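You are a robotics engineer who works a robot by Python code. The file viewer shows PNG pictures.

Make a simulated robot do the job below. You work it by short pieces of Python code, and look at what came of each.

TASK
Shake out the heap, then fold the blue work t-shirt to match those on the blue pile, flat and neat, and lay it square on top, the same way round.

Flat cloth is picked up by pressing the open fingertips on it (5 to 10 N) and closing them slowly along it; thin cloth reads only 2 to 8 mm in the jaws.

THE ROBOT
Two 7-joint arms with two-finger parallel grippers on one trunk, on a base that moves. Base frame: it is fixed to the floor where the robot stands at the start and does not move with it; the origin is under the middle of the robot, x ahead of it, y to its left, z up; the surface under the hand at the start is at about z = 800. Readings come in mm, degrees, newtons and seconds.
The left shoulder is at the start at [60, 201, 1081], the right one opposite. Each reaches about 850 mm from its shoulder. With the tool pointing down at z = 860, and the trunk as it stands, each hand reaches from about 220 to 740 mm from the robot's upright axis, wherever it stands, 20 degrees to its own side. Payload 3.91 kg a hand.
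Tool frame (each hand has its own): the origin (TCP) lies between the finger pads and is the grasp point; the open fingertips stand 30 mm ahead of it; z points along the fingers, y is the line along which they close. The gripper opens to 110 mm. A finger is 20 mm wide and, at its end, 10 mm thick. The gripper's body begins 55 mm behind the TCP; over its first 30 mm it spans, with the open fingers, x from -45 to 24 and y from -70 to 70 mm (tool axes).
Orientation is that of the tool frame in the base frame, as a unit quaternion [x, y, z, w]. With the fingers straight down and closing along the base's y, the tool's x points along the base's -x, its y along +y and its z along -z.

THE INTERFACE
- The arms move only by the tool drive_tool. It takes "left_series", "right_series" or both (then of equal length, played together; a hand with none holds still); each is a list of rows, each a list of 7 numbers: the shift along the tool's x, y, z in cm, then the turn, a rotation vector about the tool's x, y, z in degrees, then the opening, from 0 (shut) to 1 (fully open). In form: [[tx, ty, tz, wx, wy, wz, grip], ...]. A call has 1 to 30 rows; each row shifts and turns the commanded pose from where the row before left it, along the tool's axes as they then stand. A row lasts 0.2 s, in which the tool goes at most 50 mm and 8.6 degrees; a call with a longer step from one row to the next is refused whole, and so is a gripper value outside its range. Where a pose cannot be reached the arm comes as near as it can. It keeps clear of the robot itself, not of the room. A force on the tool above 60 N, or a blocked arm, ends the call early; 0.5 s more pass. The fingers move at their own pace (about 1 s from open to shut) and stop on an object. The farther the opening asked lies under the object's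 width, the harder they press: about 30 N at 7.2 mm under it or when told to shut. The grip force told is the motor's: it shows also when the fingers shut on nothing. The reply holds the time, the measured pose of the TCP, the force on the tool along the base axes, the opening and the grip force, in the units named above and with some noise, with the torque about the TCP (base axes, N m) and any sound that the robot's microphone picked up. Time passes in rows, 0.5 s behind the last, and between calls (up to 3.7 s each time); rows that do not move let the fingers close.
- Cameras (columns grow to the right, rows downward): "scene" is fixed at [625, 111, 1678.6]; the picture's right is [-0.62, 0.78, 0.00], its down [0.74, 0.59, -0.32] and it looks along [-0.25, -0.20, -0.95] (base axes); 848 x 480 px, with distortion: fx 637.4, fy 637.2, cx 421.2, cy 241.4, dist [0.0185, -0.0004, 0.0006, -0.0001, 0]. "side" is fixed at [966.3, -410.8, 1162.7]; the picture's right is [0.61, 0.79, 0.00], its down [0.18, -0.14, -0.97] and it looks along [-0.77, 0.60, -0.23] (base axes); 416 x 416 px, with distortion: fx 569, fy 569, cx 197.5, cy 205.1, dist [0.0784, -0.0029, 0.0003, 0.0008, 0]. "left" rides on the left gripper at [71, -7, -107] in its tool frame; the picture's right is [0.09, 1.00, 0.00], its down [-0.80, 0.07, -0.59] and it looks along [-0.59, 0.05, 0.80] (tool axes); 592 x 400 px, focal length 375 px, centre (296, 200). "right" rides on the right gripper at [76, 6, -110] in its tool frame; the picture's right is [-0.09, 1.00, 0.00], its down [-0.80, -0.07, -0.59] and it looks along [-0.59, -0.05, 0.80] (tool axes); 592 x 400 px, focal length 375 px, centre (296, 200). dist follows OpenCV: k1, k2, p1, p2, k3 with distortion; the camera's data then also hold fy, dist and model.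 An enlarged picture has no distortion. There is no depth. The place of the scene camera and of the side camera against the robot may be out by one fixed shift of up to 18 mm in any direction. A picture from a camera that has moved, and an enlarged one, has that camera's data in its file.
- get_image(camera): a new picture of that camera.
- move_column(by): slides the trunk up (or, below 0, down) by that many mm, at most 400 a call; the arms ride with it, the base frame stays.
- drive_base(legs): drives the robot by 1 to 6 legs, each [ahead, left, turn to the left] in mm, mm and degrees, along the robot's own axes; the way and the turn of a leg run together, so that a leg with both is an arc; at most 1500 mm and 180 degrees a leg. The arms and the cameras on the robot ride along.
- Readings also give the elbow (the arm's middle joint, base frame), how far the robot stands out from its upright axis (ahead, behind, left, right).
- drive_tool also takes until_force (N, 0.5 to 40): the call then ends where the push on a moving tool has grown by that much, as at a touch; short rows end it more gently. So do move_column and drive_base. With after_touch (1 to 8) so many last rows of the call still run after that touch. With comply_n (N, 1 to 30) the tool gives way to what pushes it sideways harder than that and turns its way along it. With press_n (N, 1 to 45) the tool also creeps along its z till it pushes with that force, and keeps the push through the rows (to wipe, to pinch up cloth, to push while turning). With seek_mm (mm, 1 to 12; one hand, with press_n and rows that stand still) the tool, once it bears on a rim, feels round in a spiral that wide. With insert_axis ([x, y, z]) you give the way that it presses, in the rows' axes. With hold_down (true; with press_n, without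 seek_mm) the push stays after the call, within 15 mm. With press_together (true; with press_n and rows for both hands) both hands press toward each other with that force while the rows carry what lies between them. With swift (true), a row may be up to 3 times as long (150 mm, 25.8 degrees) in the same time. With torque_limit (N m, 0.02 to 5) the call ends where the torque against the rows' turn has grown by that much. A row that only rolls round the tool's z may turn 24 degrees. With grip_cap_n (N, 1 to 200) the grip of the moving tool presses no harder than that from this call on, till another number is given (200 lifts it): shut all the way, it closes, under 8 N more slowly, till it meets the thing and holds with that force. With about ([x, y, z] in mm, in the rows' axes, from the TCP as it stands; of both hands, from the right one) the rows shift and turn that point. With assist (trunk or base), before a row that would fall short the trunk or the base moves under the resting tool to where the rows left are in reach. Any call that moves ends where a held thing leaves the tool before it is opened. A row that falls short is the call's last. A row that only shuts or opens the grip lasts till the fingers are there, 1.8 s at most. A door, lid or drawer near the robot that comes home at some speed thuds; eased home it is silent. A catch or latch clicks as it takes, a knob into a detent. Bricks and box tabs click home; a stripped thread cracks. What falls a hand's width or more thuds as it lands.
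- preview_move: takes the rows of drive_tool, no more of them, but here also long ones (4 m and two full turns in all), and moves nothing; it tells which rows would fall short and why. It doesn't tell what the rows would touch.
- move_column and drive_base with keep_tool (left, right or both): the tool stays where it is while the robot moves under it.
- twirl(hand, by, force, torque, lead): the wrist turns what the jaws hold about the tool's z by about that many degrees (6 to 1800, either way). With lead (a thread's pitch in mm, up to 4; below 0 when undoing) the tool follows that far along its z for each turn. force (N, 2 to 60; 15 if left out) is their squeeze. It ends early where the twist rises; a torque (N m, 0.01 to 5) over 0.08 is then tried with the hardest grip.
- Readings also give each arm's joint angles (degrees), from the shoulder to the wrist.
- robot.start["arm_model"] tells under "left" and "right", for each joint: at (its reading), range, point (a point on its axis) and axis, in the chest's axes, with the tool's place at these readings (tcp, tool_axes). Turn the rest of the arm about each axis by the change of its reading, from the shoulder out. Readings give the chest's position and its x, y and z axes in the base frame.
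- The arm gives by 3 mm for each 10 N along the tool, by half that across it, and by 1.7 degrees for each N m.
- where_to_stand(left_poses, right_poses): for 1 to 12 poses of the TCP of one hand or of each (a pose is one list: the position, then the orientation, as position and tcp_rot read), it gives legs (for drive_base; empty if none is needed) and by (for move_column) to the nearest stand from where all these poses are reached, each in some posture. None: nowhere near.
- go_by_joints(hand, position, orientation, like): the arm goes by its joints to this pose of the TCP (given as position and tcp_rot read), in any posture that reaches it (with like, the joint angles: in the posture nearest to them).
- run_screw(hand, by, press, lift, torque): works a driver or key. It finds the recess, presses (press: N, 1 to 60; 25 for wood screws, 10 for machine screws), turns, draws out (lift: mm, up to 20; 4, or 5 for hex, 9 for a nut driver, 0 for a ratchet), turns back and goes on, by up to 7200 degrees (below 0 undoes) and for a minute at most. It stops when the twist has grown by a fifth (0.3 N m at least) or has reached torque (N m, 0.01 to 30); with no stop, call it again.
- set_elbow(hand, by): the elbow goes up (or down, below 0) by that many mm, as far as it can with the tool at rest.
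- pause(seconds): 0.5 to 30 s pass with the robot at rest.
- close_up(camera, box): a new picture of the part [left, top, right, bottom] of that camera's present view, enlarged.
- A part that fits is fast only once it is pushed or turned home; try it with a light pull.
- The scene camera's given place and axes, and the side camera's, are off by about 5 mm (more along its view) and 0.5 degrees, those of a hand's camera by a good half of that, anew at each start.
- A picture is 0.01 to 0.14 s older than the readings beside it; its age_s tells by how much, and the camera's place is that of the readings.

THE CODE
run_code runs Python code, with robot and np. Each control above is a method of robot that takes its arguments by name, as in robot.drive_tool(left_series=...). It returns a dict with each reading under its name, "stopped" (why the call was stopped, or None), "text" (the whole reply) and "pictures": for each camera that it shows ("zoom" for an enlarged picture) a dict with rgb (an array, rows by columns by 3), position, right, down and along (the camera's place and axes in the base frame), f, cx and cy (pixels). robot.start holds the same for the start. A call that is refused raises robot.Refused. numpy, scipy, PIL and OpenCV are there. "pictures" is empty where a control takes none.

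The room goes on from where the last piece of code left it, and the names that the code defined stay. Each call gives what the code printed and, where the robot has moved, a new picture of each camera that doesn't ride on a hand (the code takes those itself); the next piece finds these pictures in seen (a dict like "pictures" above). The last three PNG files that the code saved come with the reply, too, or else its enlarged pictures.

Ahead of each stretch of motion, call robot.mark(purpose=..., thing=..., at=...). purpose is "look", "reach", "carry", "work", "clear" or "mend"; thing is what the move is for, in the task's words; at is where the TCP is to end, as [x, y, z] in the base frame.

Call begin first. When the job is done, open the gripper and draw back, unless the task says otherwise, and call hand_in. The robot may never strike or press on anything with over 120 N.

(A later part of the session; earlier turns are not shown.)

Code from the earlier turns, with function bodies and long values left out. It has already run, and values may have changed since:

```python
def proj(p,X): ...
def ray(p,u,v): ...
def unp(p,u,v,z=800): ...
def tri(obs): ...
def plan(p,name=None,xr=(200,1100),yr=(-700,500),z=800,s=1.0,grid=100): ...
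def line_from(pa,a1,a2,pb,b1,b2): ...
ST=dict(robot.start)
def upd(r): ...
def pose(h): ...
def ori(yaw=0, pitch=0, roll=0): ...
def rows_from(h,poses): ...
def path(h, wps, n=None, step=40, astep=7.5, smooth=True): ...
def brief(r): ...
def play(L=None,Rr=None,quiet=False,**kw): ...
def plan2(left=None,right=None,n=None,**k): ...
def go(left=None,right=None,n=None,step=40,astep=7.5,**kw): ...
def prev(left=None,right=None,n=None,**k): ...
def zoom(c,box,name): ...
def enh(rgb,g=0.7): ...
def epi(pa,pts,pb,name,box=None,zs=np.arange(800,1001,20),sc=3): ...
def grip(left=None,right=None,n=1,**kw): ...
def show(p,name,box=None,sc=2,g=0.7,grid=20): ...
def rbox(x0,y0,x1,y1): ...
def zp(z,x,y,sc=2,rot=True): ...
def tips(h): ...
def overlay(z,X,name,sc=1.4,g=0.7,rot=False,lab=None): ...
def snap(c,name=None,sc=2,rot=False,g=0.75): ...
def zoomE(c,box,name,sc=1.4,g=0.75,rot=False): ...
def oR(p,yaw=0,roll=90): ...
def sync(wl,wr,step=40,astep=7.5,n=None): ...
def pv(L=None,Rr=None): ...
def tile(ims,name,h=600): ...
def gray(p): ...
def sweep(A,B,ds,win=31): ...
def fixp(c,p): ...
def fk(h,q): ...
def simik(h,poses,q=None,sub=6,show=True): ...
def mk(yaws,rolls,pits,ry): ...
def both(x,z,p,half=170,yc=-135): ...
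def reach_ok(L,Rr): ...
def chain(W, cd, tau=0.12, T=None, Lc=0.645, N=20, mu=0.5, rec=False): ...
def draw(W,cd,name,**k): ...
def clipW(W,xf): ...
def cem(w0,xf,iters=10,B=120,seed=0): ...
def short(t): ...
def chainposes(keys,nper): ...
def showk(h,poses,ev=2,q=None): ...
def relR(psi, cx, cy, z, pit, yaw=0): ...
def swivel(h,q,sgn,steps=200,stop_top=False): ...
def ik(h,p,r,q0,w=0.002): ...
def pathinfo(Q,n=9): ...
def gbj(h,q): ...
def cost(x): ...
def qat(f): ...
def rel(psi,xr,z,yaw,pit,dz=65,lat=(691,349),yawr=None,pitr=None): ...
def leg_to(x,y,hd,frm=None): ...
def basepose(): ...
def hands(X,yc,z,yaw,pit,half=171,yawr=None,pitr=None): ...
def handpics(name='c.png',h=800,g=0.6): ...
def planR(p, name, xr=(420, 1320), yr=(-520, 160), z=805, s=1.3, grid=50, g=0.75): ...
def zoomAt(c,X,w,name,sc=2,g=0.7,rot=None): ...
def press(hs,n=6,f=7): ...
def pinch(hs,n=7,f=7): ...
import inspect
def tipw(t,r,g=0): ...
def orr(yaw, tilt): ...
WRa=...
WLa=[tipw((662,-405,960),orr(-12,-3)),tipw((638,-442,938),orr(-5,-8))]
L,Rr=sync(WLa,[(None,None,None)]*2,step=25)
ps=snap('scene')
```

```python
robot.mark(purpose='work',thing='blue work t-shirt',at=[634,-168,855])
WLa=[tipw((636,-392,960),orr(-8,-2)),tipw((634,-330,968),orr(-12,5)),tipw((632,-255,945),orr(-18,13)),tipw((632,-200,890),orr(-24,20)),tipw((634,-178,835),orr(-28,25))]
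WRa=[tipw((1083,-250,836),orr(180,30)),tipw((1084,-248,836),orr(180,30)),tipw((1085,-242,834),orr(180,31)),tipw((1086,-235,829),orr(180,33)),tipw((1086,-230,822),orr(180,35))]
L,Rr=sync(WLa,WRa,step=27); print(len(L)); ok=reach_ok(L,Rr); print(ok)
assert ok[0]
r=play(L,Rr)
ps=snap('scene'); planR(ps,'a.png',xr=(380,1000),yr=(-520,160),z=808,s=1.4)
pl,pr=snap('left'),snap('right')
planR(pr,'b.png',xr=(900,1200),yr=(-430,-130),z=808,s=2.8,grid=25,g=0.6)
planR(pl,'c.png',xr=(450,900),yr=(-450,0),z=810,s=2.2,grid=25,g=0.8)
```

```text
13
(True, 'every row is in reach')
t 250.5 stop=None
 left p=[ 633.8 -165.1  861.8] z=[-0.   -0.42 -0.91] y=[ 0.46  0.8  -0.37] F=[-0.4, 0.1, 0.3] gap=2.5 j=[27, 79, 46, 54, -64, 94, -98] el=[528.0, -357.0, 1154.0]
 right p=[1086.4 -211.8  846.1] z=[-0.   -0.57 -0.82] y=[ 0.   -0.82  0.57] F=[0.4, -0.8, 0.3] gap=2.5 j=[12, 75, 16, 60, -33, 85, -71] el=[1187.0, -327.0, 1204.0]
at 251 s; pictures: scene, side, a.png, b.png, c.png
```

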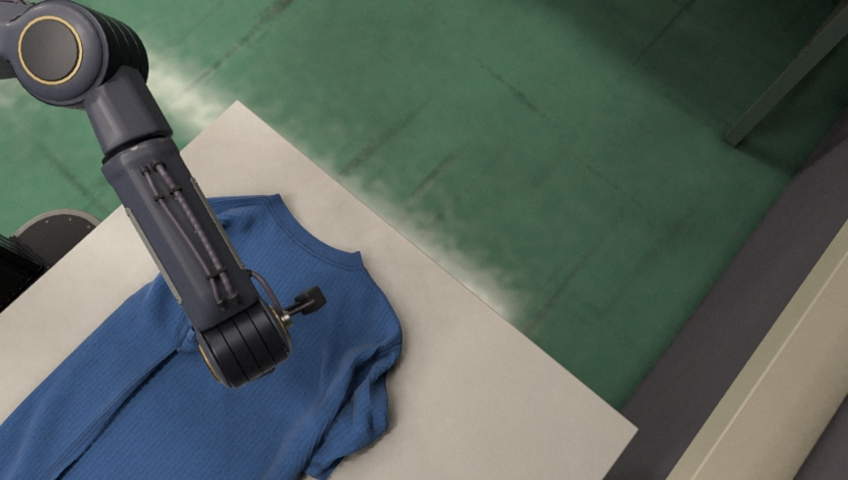

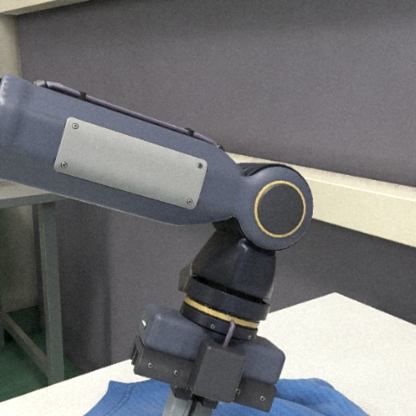

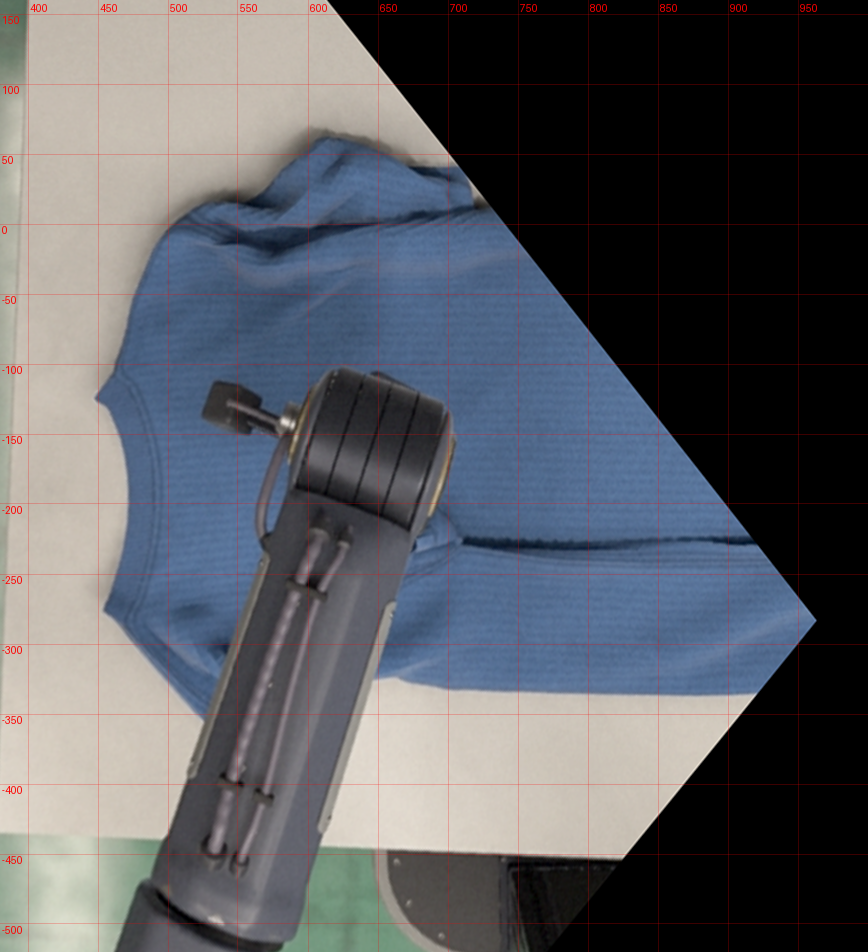

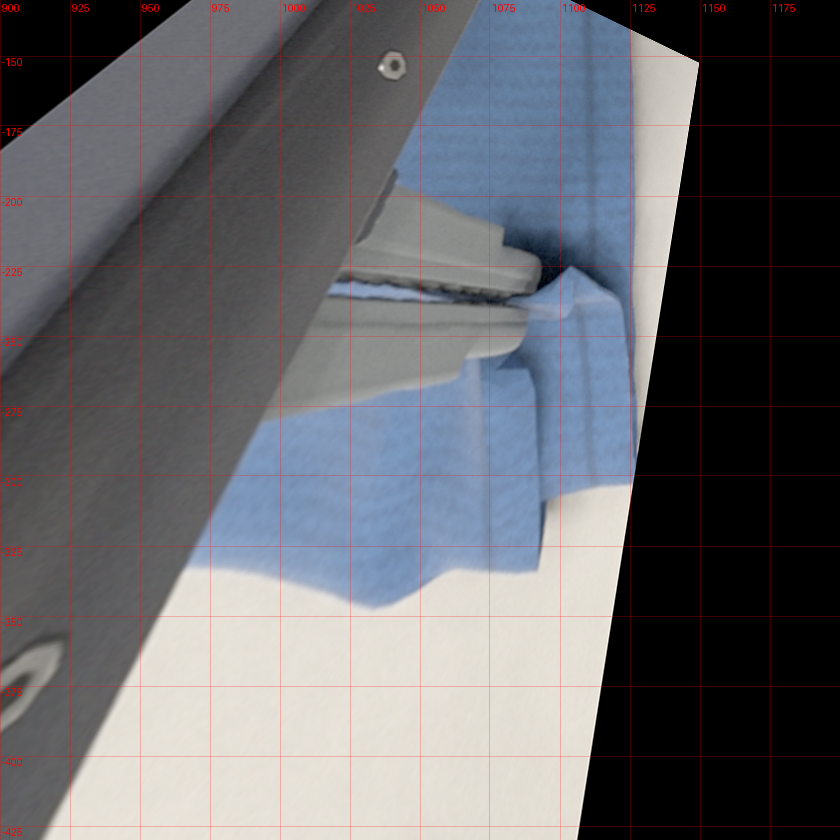

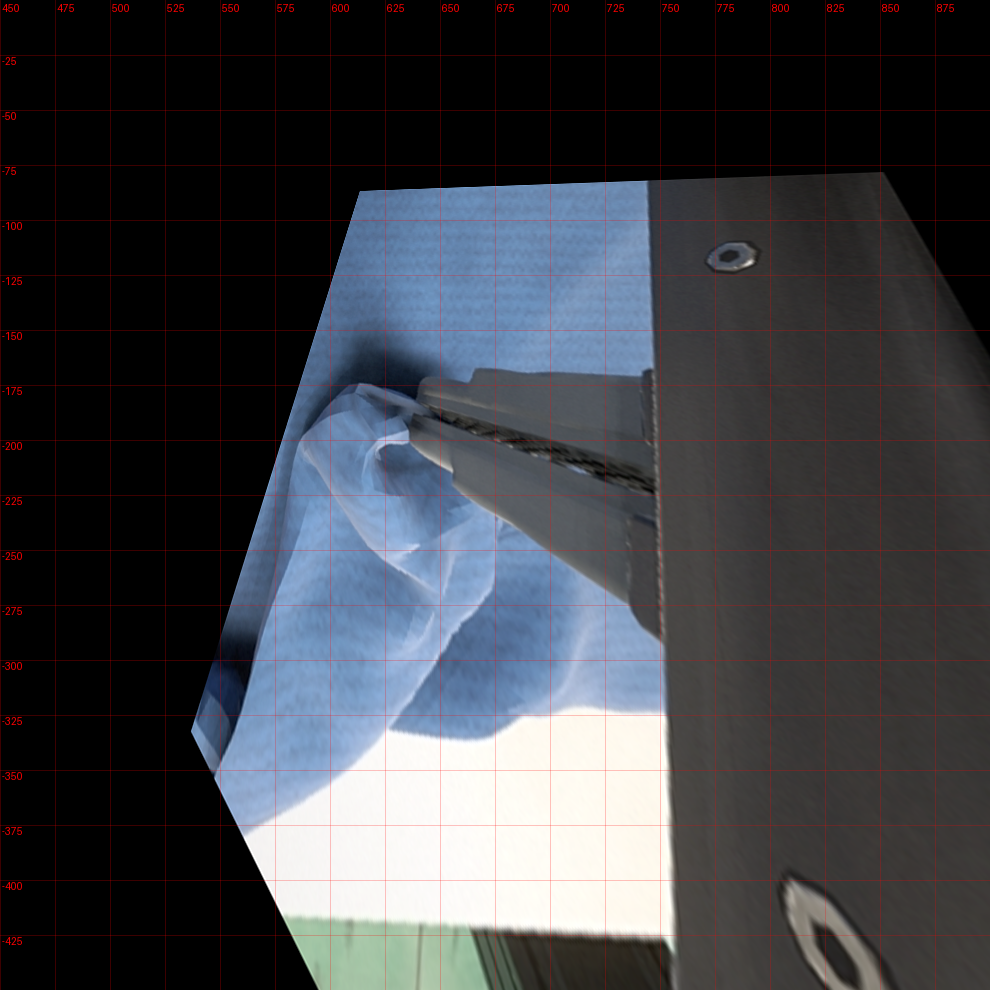

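```python
L,Rr=sync([tipw((633,-174,820),orr(-28,27))],[tipw((1087,-226,815),orr(180,37))],n=2)
r=play(L,Rr,quiet=True)
robot.mark(purpose='clear',thing='blue work t-shirt',at=[560,-410,960])
grip(left=0.2,right=0.2)
WLa=[tipw((636,-150,860),orr(-28,22),0.25),tipw((620,-200,930),orr(-18,12),0.3),tipw((570,-340,950),orr(5,3),0.38),tipw((548,-410,935),orr(15,0),0.38)]
WRa=[tipw((1087,-200,845),orr(180,30),0.25),tipw((1087,-185,900),orr(180,14),0.3),tipw((1085,-160,960),orr(180,-4),0.38),tipw((1083,-140,985),orr(180,-14),0.38)]
L,Rr=sync(WLa,WRa,step=36); print(len(L)); ok=reach_ok(L,Rr); print(ok); assert ok[0]
r=play(L,Rr)
ps=snap('scene'); planR(ps,'a.png',xr=(400,950),yr=(-460,100),z=812,s=1.9,grid=25)
pl,pr=snap('left'),snap('right')
planR(pr,'b.png',xr=(800,1200),yr=(-380,150),z=808,s=1.8,grid=25,g=0.7)
planR(pl,'c.png',xr=(450,800),yr=(-480,-130),z=812,s=2.6,grid=25,g=0.8)
```

```text
t 256.6 stop=None
 left p=[ 632.8 -160.1  847.2] z=[ 0.   -0.45 -0.89] y=[ 0.47  0.79 -0.4 ] F=[-0.3, 0.1, 0.4] gap=22.4 j=[25, 82, 45, 48, -64, 96, -101] el=[542.0, -349.0, 1138.0]
 right p=[1086.4 -207.5  839.3] z=[ 0.01 -0.61 -0.8 ] y=[-0.   -0.8   0.61] F=[1.1, -0.8, 2.3] gap=22.4 j=[11, 78, 15, 55, -32, 90, -73] el=[1178.0, -322.0, 1187.0]
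11
(True, 'every row is in reach')
t 259.3 stop=None
 left p=[ 548.2 -410.2  965.6] z=[ 0. -0. -1.] y=[-0.26  0.97 -0.  ] F=[0.4, 0.3, 0.1] gap=41.2 j=[78, 26, 60, 129, -61, 48, -51] el=[454.0, -624.0, 1380.0]
 right p=[1084.4 -148.3 1014.2] z=[-0.01  0.25 -0.97] y=[-0.   -0.97 -0.25] F=[0.1, -0.4, -0.5] gap=42.3 j=[8, 39, 17, 92, -46, 45, -56] el=[1212.0, -433.0, 1379.0]
at 259 s; pictures: scene, side, a.png, b.png, c.png
```

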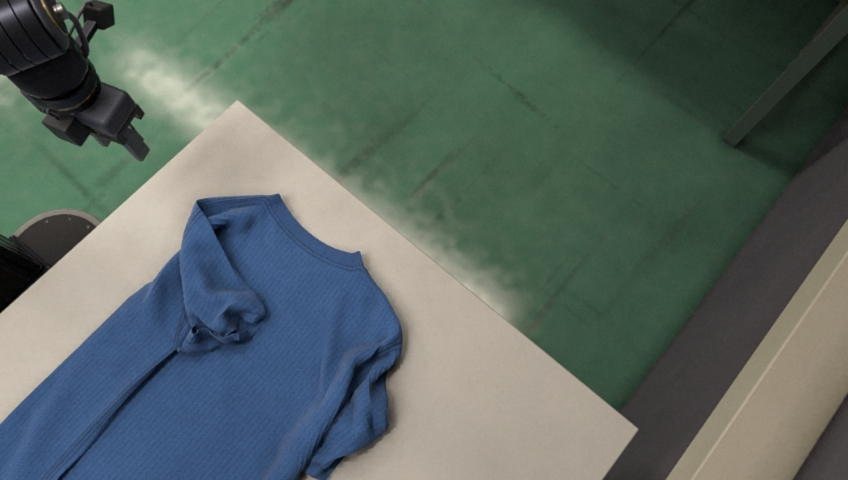

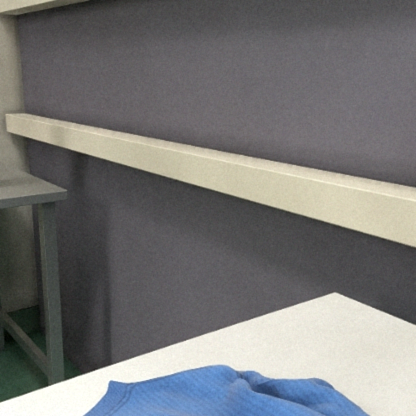

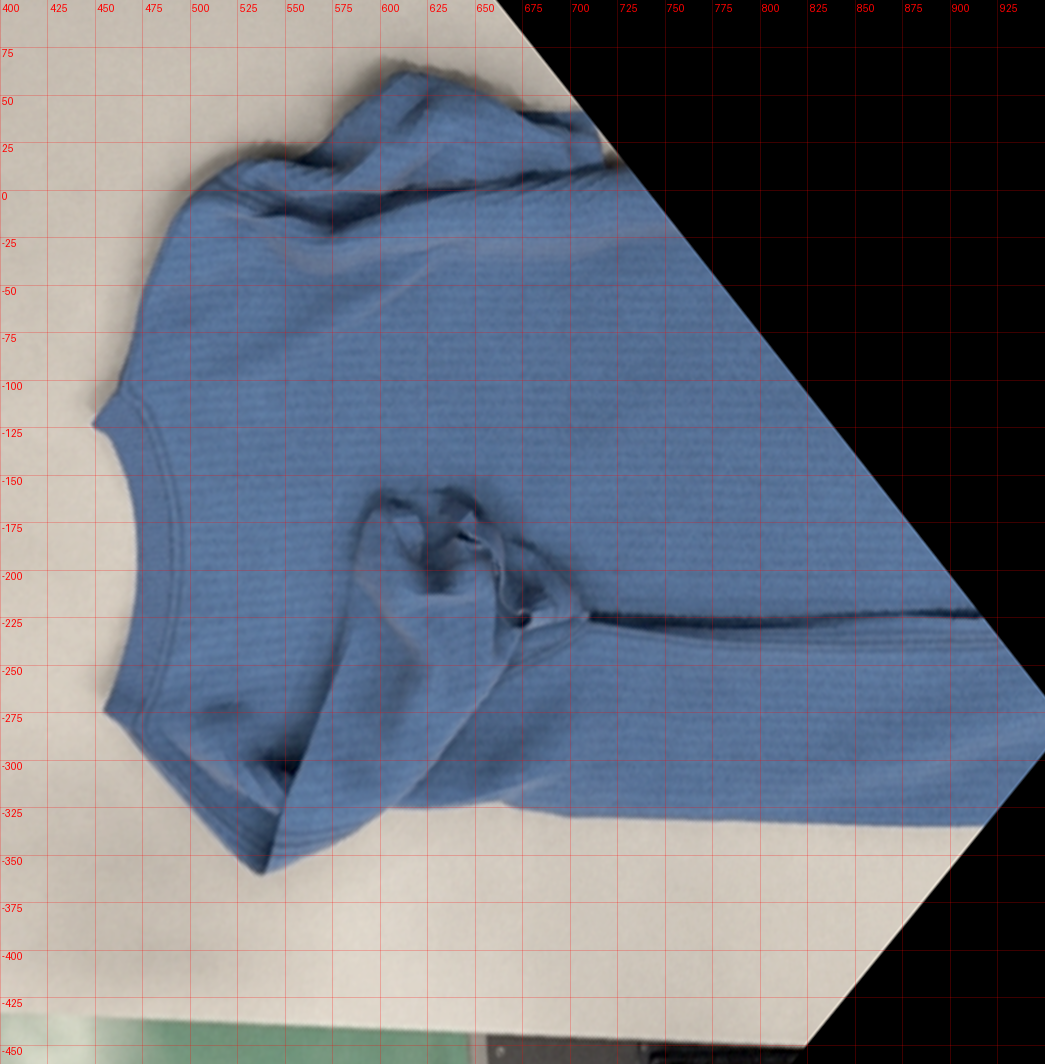

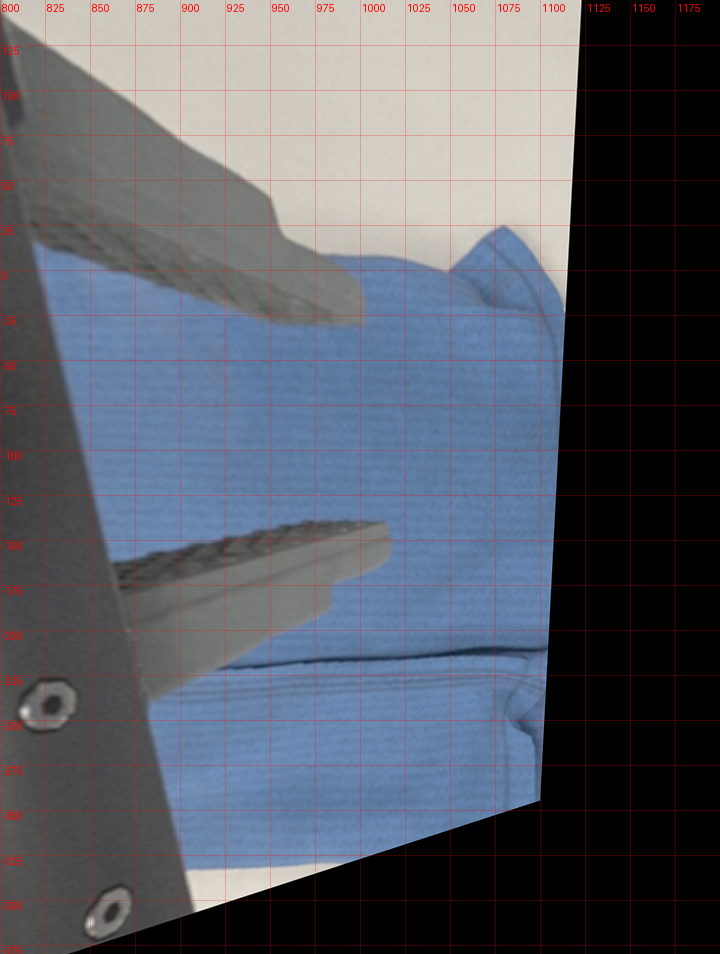

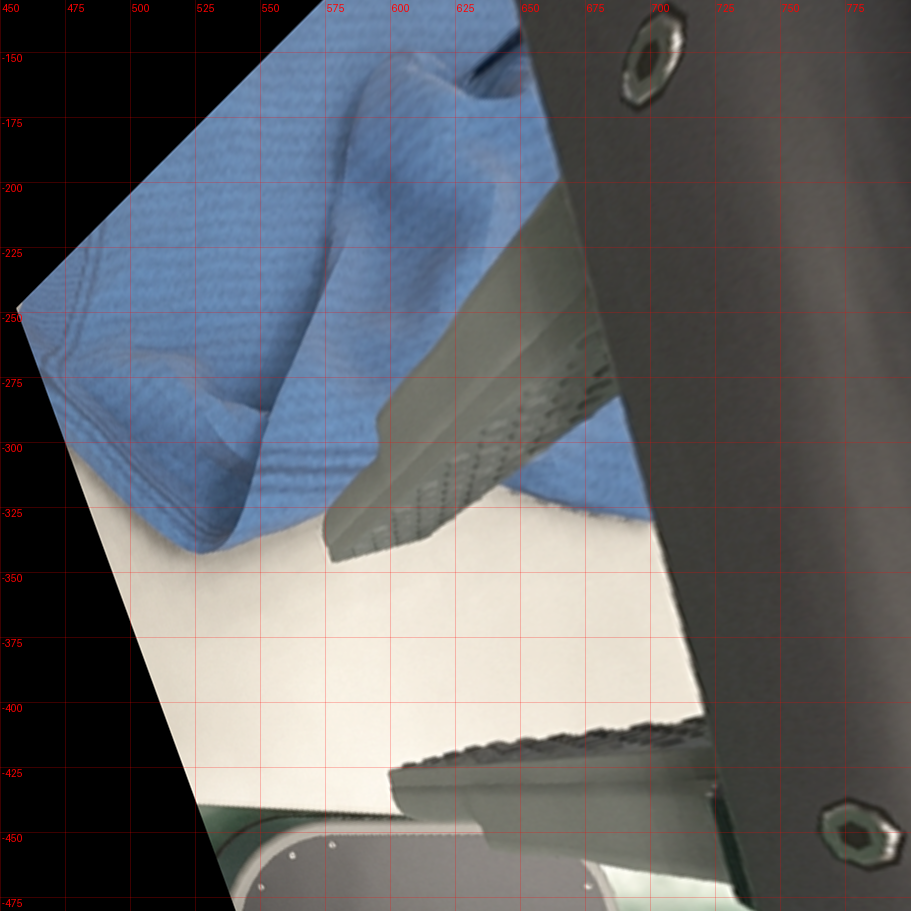

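```python
zs=zoomE('scene',[110,180,430,361],'a.png',sc=1.6,g=0.65)
zl=zoomE('left',[0,0,330,223],'b.png',sc=2,rot=True,g=0.8)
zs2=zoomE('scene',[160,280,300,359],'c.png',sc=1.4,g=0.6)
```

```text
at 259 s; pictures: a.png, b.png, c.png
```

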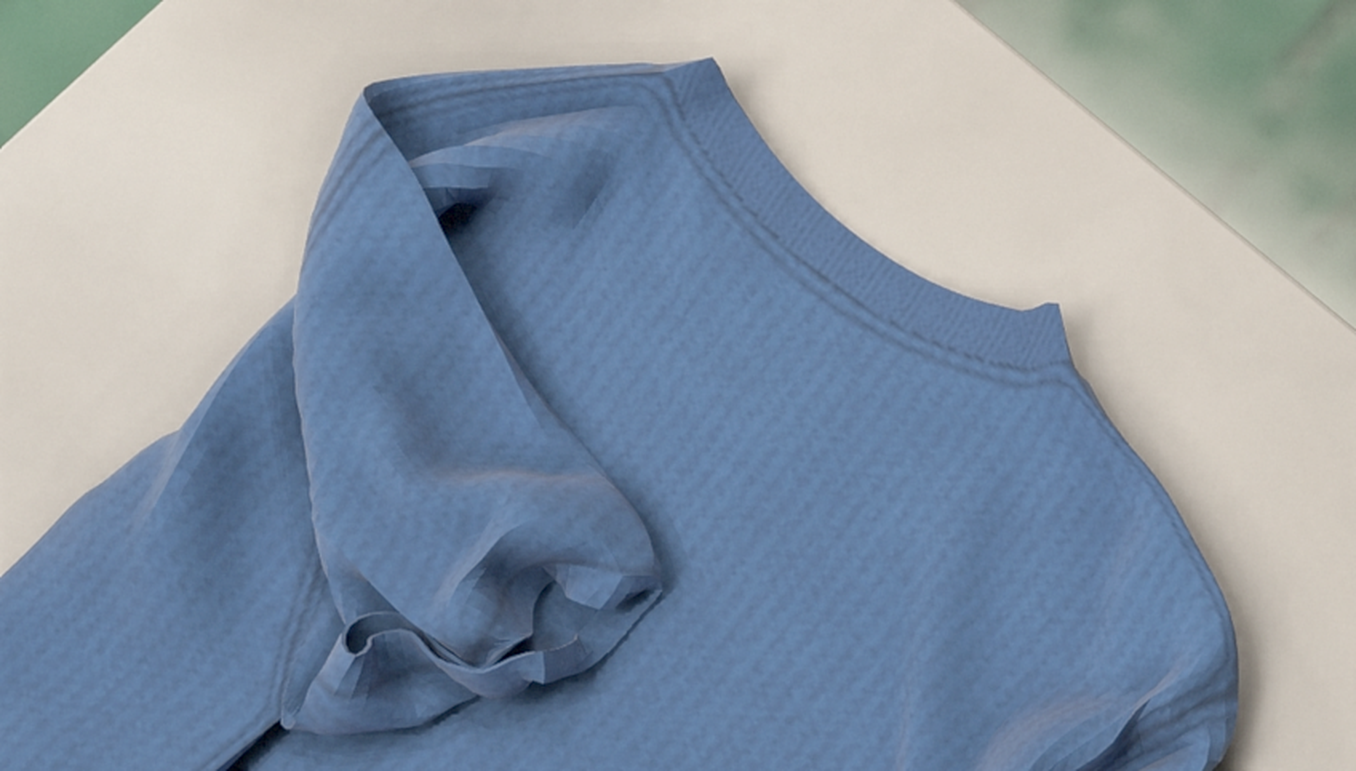

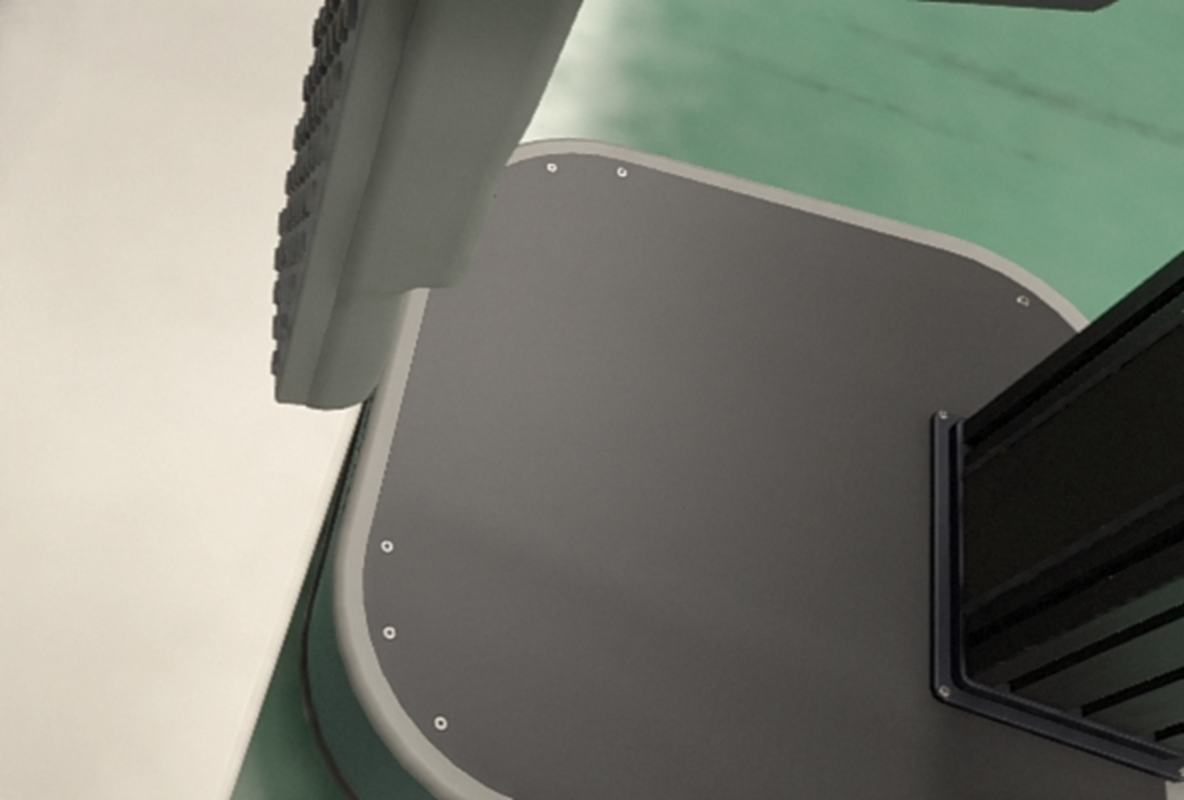

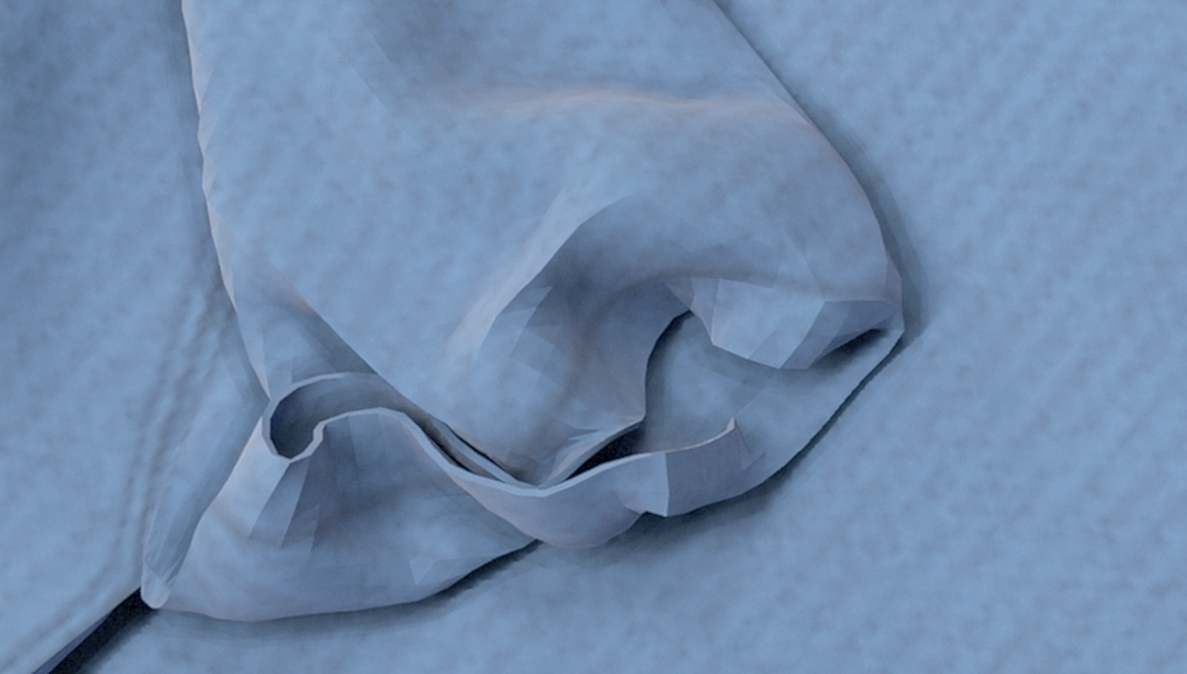

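```python
zl=zoomE('left',[330,0,592,177+100],'b.png',sc=2,rot=True,g=0.8)
print(zl['rgb'].shape, zs2['rgb'].shape)
zd=zoomE('side',[0,330,140,416],'c.png',sc=2)
snap('left','a.png',sc=2,rot=True)
```

```text
(400, 592, 3) (482, 848, 3)
at 259 s; pictures: b.png, c.png, a.png
```

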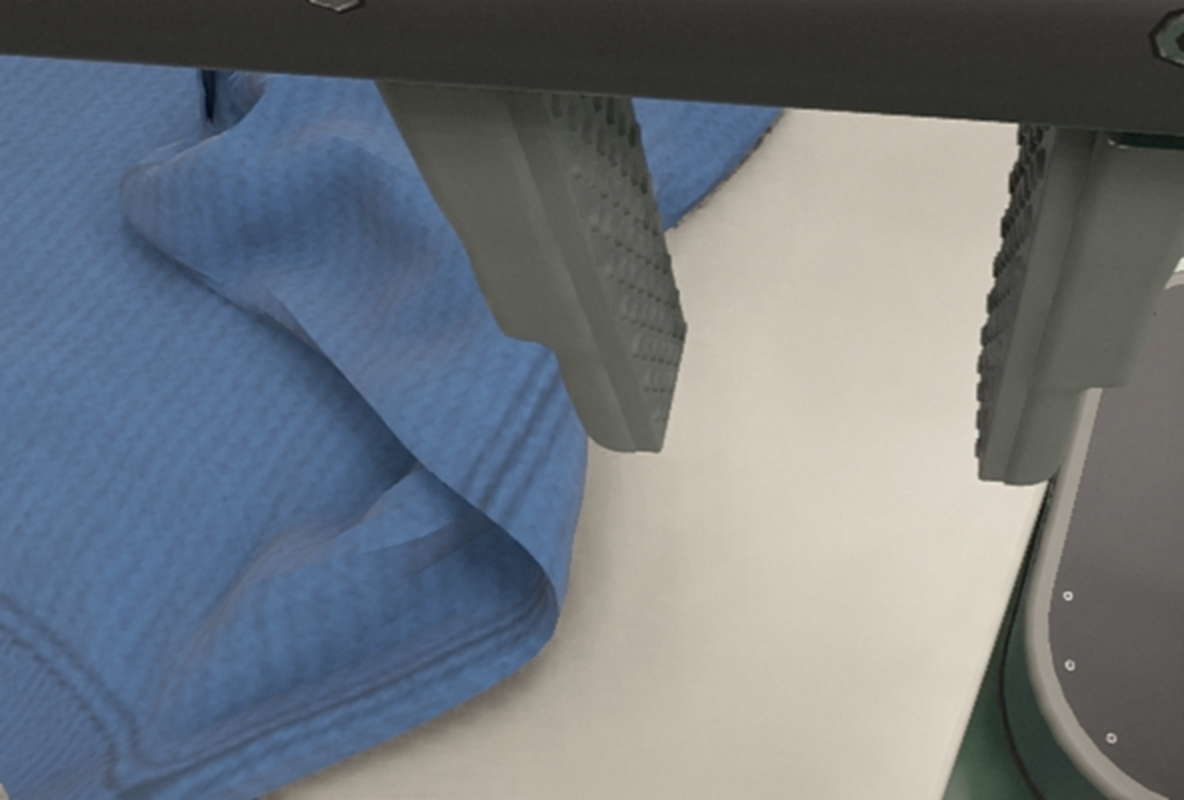

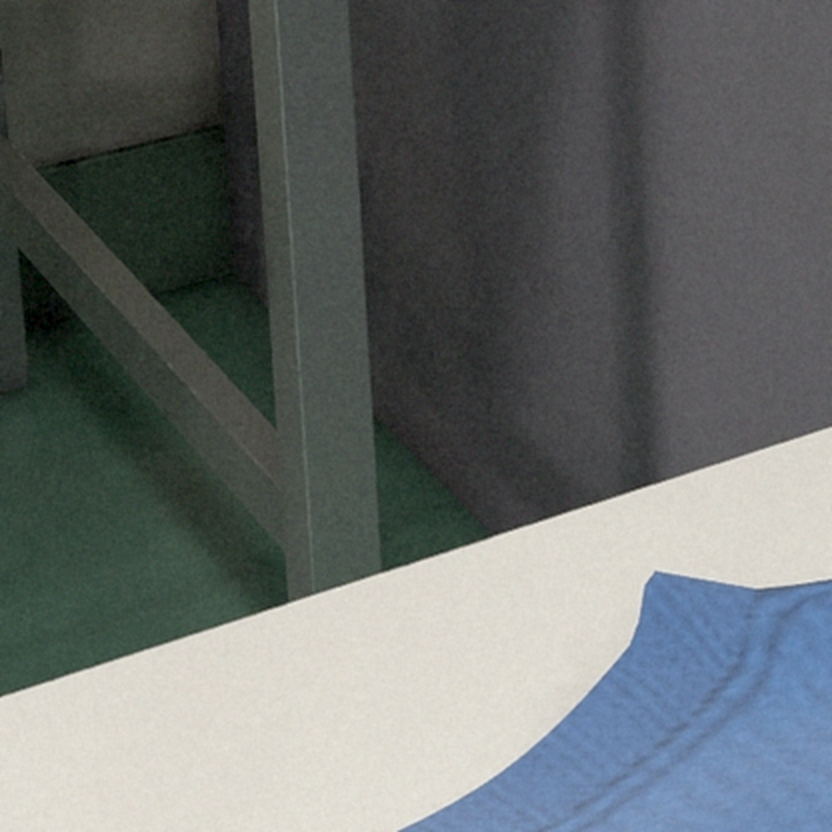

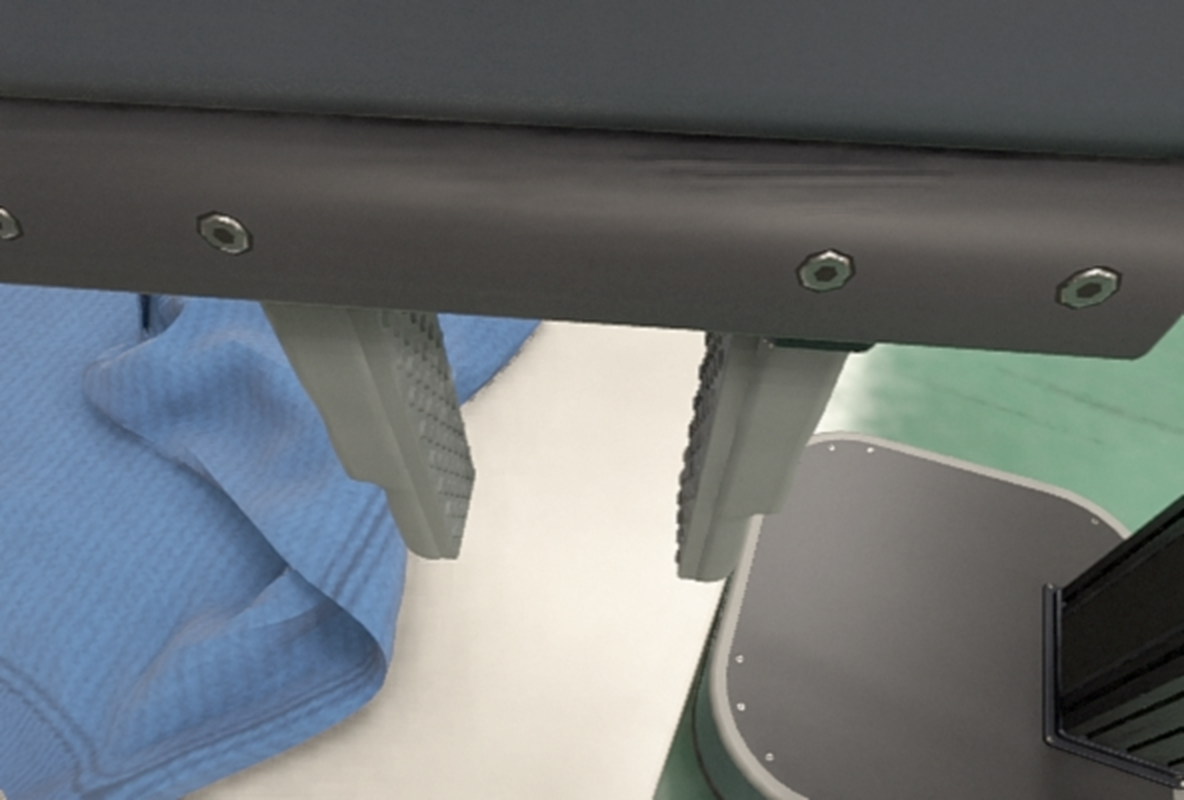

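```python
def T2(a,b): 
    X,e=tri([(zs,*zp(zs,a[0],a[1],1.6,False)),(zl,*zp(zl,b[0],b[1],2,True))]); print(np.round(X),e); return X
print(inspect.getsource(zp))
T2((380,130),(487,503)); T2((655,585),(128,185)); T2((648,85),(135,775)); T2((548,405),(270,292)); T2((550,580),(262,85))
```

```text
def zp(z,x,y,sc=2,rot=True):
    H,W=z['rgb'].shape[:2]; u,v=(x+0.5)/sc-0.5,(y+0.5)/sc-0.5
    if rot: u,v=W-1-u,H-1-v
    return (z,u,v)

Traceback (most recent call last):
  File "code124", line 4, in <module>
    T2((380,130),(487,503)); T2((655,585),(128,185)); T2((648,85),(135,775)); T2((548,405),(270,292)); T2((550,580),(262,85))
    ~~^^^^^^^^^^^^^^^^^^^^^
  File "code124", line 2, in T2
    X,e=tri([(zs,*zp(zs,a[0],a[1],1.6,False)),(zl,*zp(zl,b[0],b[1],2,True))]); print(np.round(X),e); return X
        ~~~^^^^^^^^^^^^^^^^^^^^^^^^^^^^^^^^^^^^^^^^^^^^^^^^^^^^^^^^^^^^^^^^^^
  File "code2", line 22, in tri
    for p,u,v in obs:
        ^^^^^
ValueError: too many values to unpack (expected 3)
at 259 s; pictures: none, as the robot has not moved
```

```python
def T2(a,b): 
    X,e=tri([zp(zs,a[0],a[1],1.6,False),zp(zl,b[0],b[1],2,True)]); print(np.round(X),e); return X
T2((380,130),(487,503)); T2((655,585),(128,185)); T2((648,85),(135,775)); T2((548,405),(270,292)); T2((550,580),(262,85))
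```

```text
[ 545. -327.  843.] [array([ 5.1, -2.4]), array([-4.7,  5. ])]
[ 601. -159.  818.] [array([ 3.5, -1.8]), array([-2.8,  2.2])]
[ 474. -279.  822.] [array([ 4.7, -4.3]), array([-6.8,  7.9])]
[ 580. -227.  822.] [array([ 0.5, -0.1]), array([-0.3,  0.3])]
[ 629. -185.  834.] [array([-14.1,   6.1]), array([10.6, -7.7])]
at 259 s; pictures: none, as the robot has not moved
```

```python
pl=snap('left'); print(ST['stands out'],ST['trunk travel left (down, up)'],ST['chest position'],basepose())
for z in (200,250,300,350,400):
    pts={'basefront':(697,600),'basefront2':(745,500),'baseleft':(960,457),'col1':(1046,586),'col2':(1047,742),'col3':(1180,790)}
    print(z,{k:np.round(unp(*zp(pl,*v),z=z)[:2]-np.array(basepose()[:2])).astype(int).tolist() for k,v in pts.items()})
```

```text
[600.0, 290.0, 520.0, 390.0] [-588.0, 2.0] [895.7, -707.4, 1143.7] (895.7, -707.4, np.float64(90.5442935316046))
200 {'basefront': [-44, 268], 'basefront2': [111, 245], 'baseleft': [278, -18], 'col1': [120, -129], 'col2': [-69, -131], 'col3': [-71, -262]}
250 {'basefront': [-65, 269], 'basefront2': [81, 246], 'baseleft': [238, -1], 'col1': [90, -106], 'col2': [-88, -108], 'col3': [-90, -231]}
300 {'basefront': [-86, 269], 'basefront2': [51, 248], 'baseleft': [199, 15], 'col1': [59, -83], 'col2': [-108, -84], 'col3': [-110, -201]}
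350 {'basefront': [-107, 269], 'basefront2': [21, 250], 'baseleft': [159, 32], 'col1': [29, -60], 'col2': [-128, -61], 'col3': [-129, -170]}
400 {'basefront': [-129, 269], 'basefront2': [-9, 251], 'baseleft': [120, 49], 'col1': [-2, -37], 'col2': [-148, -38], 'col3': [-149, -140]}
at 259 s; pictures: none, as the robot has not moved
```

```python
robot.mark(purpose='reach',thing='blue work t-shirt',at=[603,-150,845])
r=upd(robot.drive_base(legs=[[105,0,0]])); brief(r); print(basepose()); ax=np.array([*basepose()[:2],0.])
zl1=zl
zl=zoomE('left',[200,0,592,265],'b.png',sc=2,rot=True,g=0.8)
snap('right','c.png',sc=2,rot=True)
```

```text
t 260.8 stop=None
 left p=[ 547.1 -305.4  965.3] z=[ 0.   -0.01 -1.  ] y=[-0.26  0.97 -0.01] F=[-0.3, 0.3, 0.2] gap=41.2 j=[78, 26, 60, 129, -61, 48, -51] el=[452.0, -519.0, 1379.0]
 right p=[1083.1  -43.9 1013.4] z=[-0.01  0.25 -0.97] y=[-0.   -0.97 -0.25] F=[0.1, -0.6, -0.2] gap=42.3 j=[8, 39, 17, 92, -46, 45, -56] el=[1211.0, -330.0, 1379.0]
(894.6, -602.8, np.float64(90.55575163149055))
at 261 s; pictures: scene, side, b.png, c.png
```

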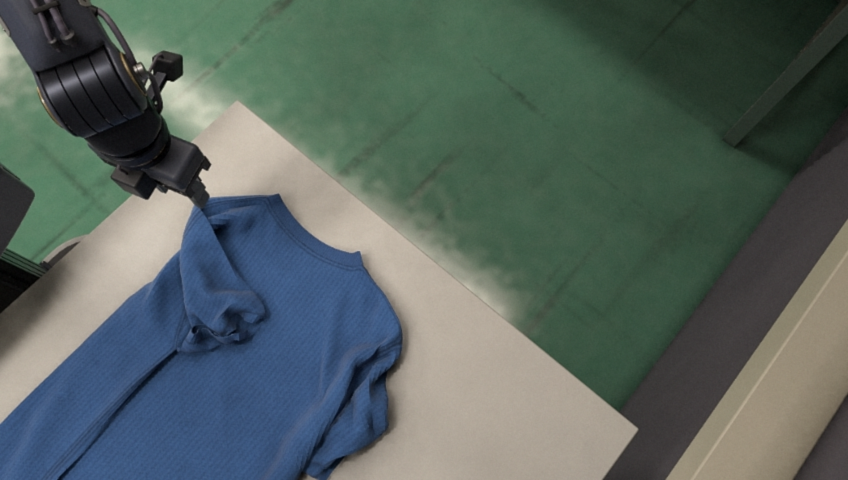

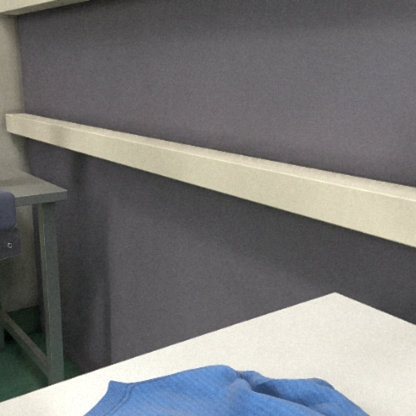

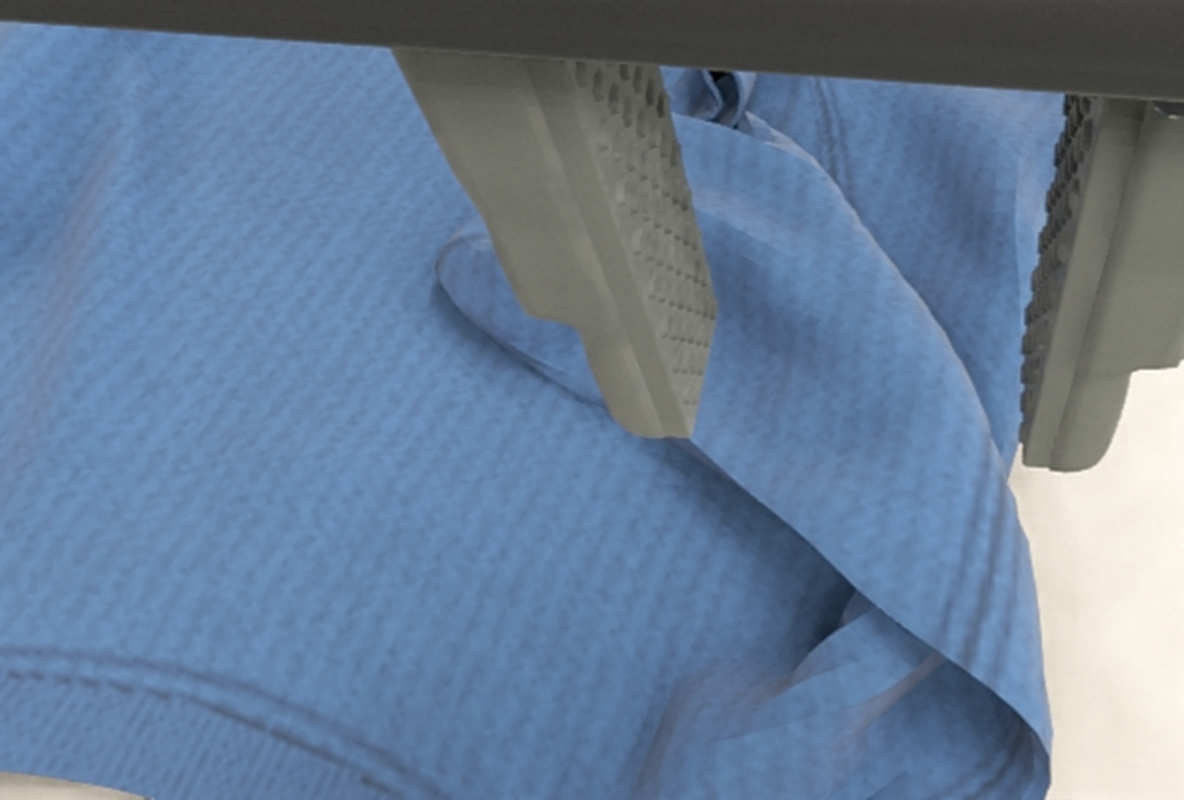

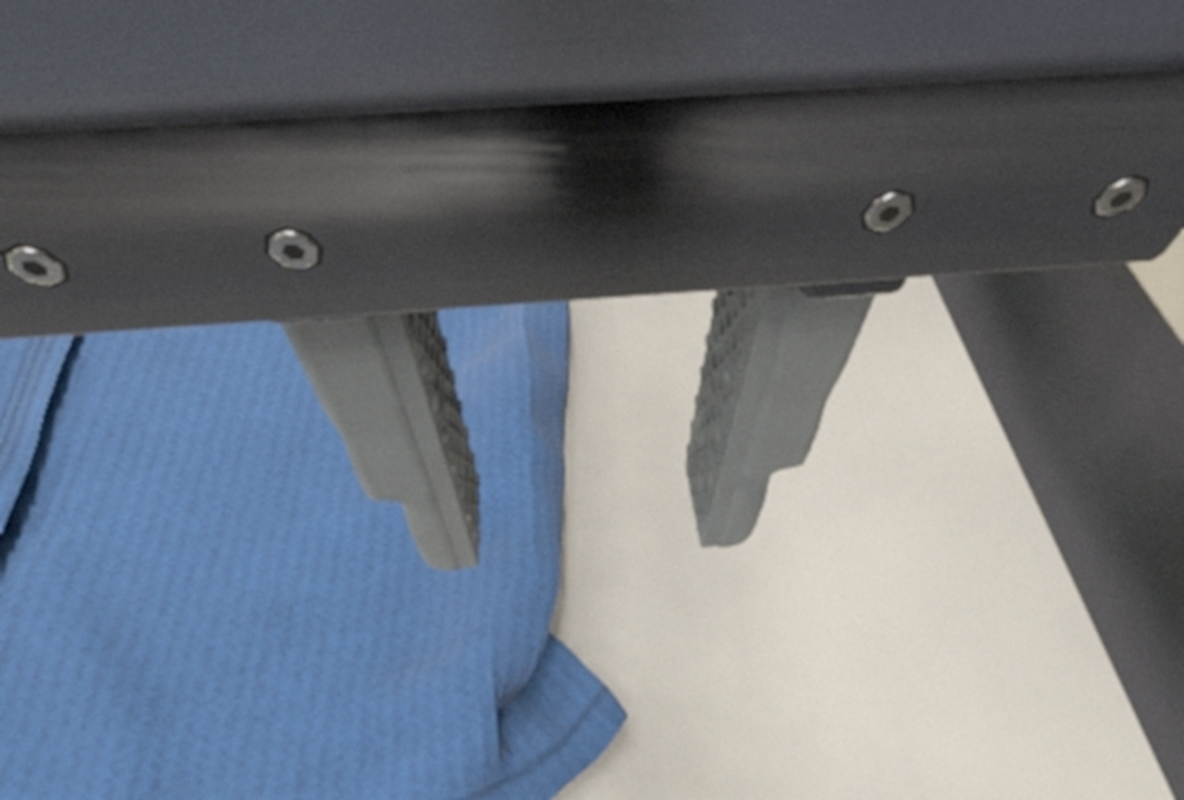

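```python
WLa=[tipw((575,-200,915),orr(3,14),0.34),tipw((604,-135,852),orr(-8,32),0.3)]
L,Rr=sync(WLa,[(None,None,None)]*2,step=36); print(len(L)); ok=reach_ok(L,None); print(ok); assert ok[0]
r=play(L,None)
zl2=zl
zl=zoomE('left',[60,0,460,270],'b.png',sc=2,rot=True,g=0.8)
```

```text
7
(True, 'every row is in reach')
t 262.9 stop=None
 left p=[ 604.4 -119.5  877.9] z=[ 0.   -0.53 -0.85] y=[ 0.14  0.84 -0.52] F=[-0.5, 0.4, 0.1] gap=38.4 j=[32, 73, 43, 65, -58, 96, -77] el=[494.0, -277.0, 1180.0]
 right p=[1083.4  -44.4 1013.4] z=[-0.01  0.25 -0.97] y=[-0.   -0.97 -0.25] F=[0.2, -0.6, -0.2] gap=42.3 j=[8, 39, 17, 92, -46, 45, -56] el=[1211.0, -330.0, 1380.0]
at 263 s; pictures: scene, side, b.png
```

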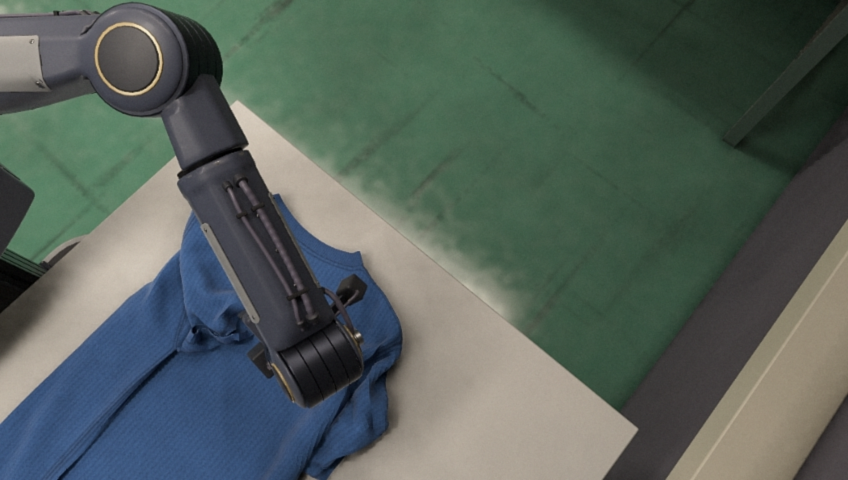

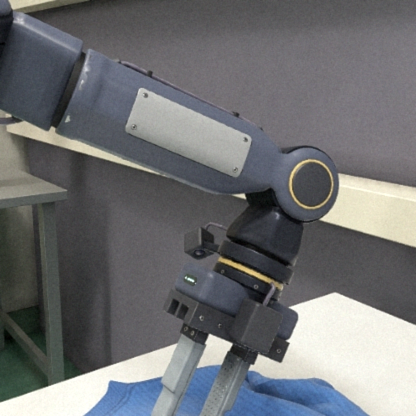

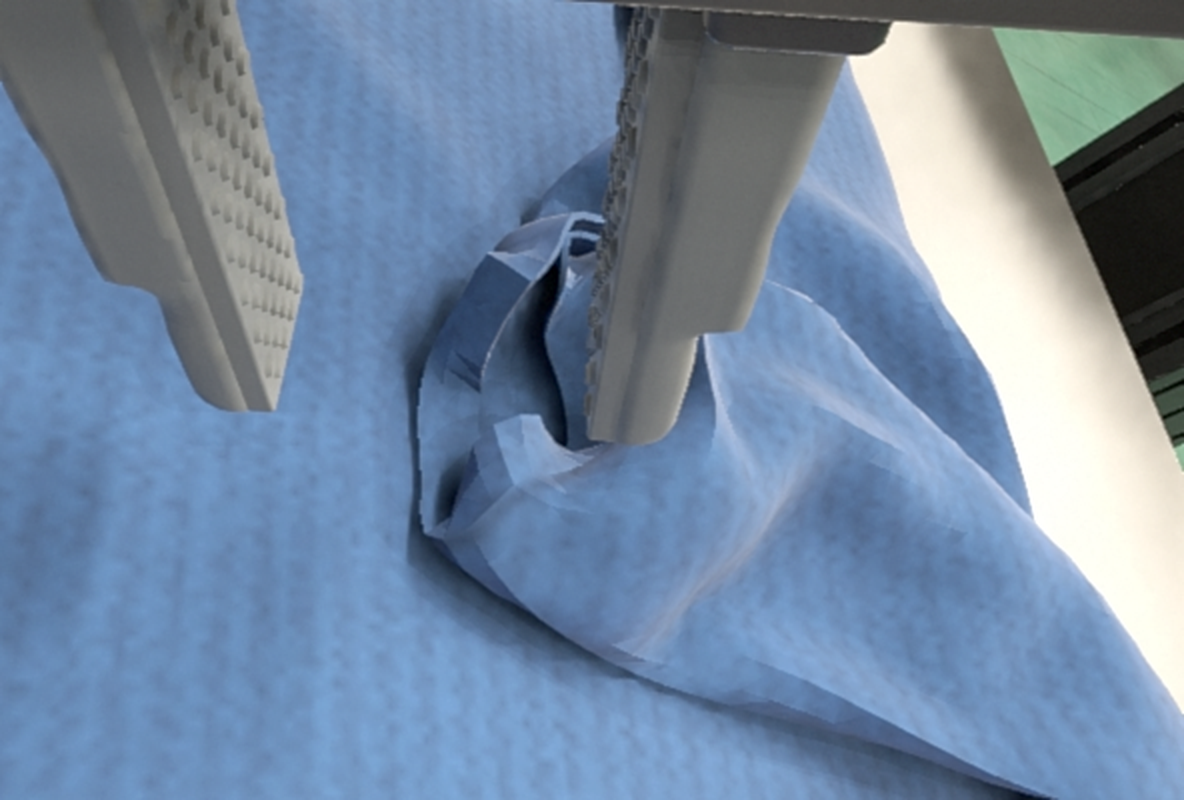

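```python
def T3(a,b): 
    X,e=tri([zp(zs2,a[0],a[1],1.4,False),zp(zl,b[0],b[1],2,True)]); print(np.round(X),e); return X
T3((890,322),(437,533)); T3((778,368),(497,424)); T3((713,345),(532,415)); T3((668,452),(535,282)); T3((668,515),(487,255)); T3((733,420),(482,390))
X,e=tri([zp(zl2,437,268,2,True),zp(zl,428,535,2,True),zp(zl1,125,190,2,True)]); print(X,e)
```

```text
[ 603. -165.  798.] [array([2.5, 6.7]), array([-3.9, -2.2])]
[ 620. -170.  811.] [array([1.8, 4.9]), array([-2.7, -1.5])]
[ 625. -181.  808.] [array([3. , 9.4]), array([-5. , -2.9])]
[ 640. -169.  828.] [array([1.9, 4.4]), array([-2.5, -1.2])]
[ 648. -163.  822.] [array([3.1, 6.3]), array([-3.7, -1.6])]
[ 631. -172.  803.] [array([2.1, 5.1]), array([-2.7, -1.4])]
[ 598.347536   -153.89088393  811.19392492] [array([0.7, 1.4]), array([-0.9,  2.4]), array([ 0.1, -2.4])]
at 263 s; pictures: none, as the robot has not moved
```

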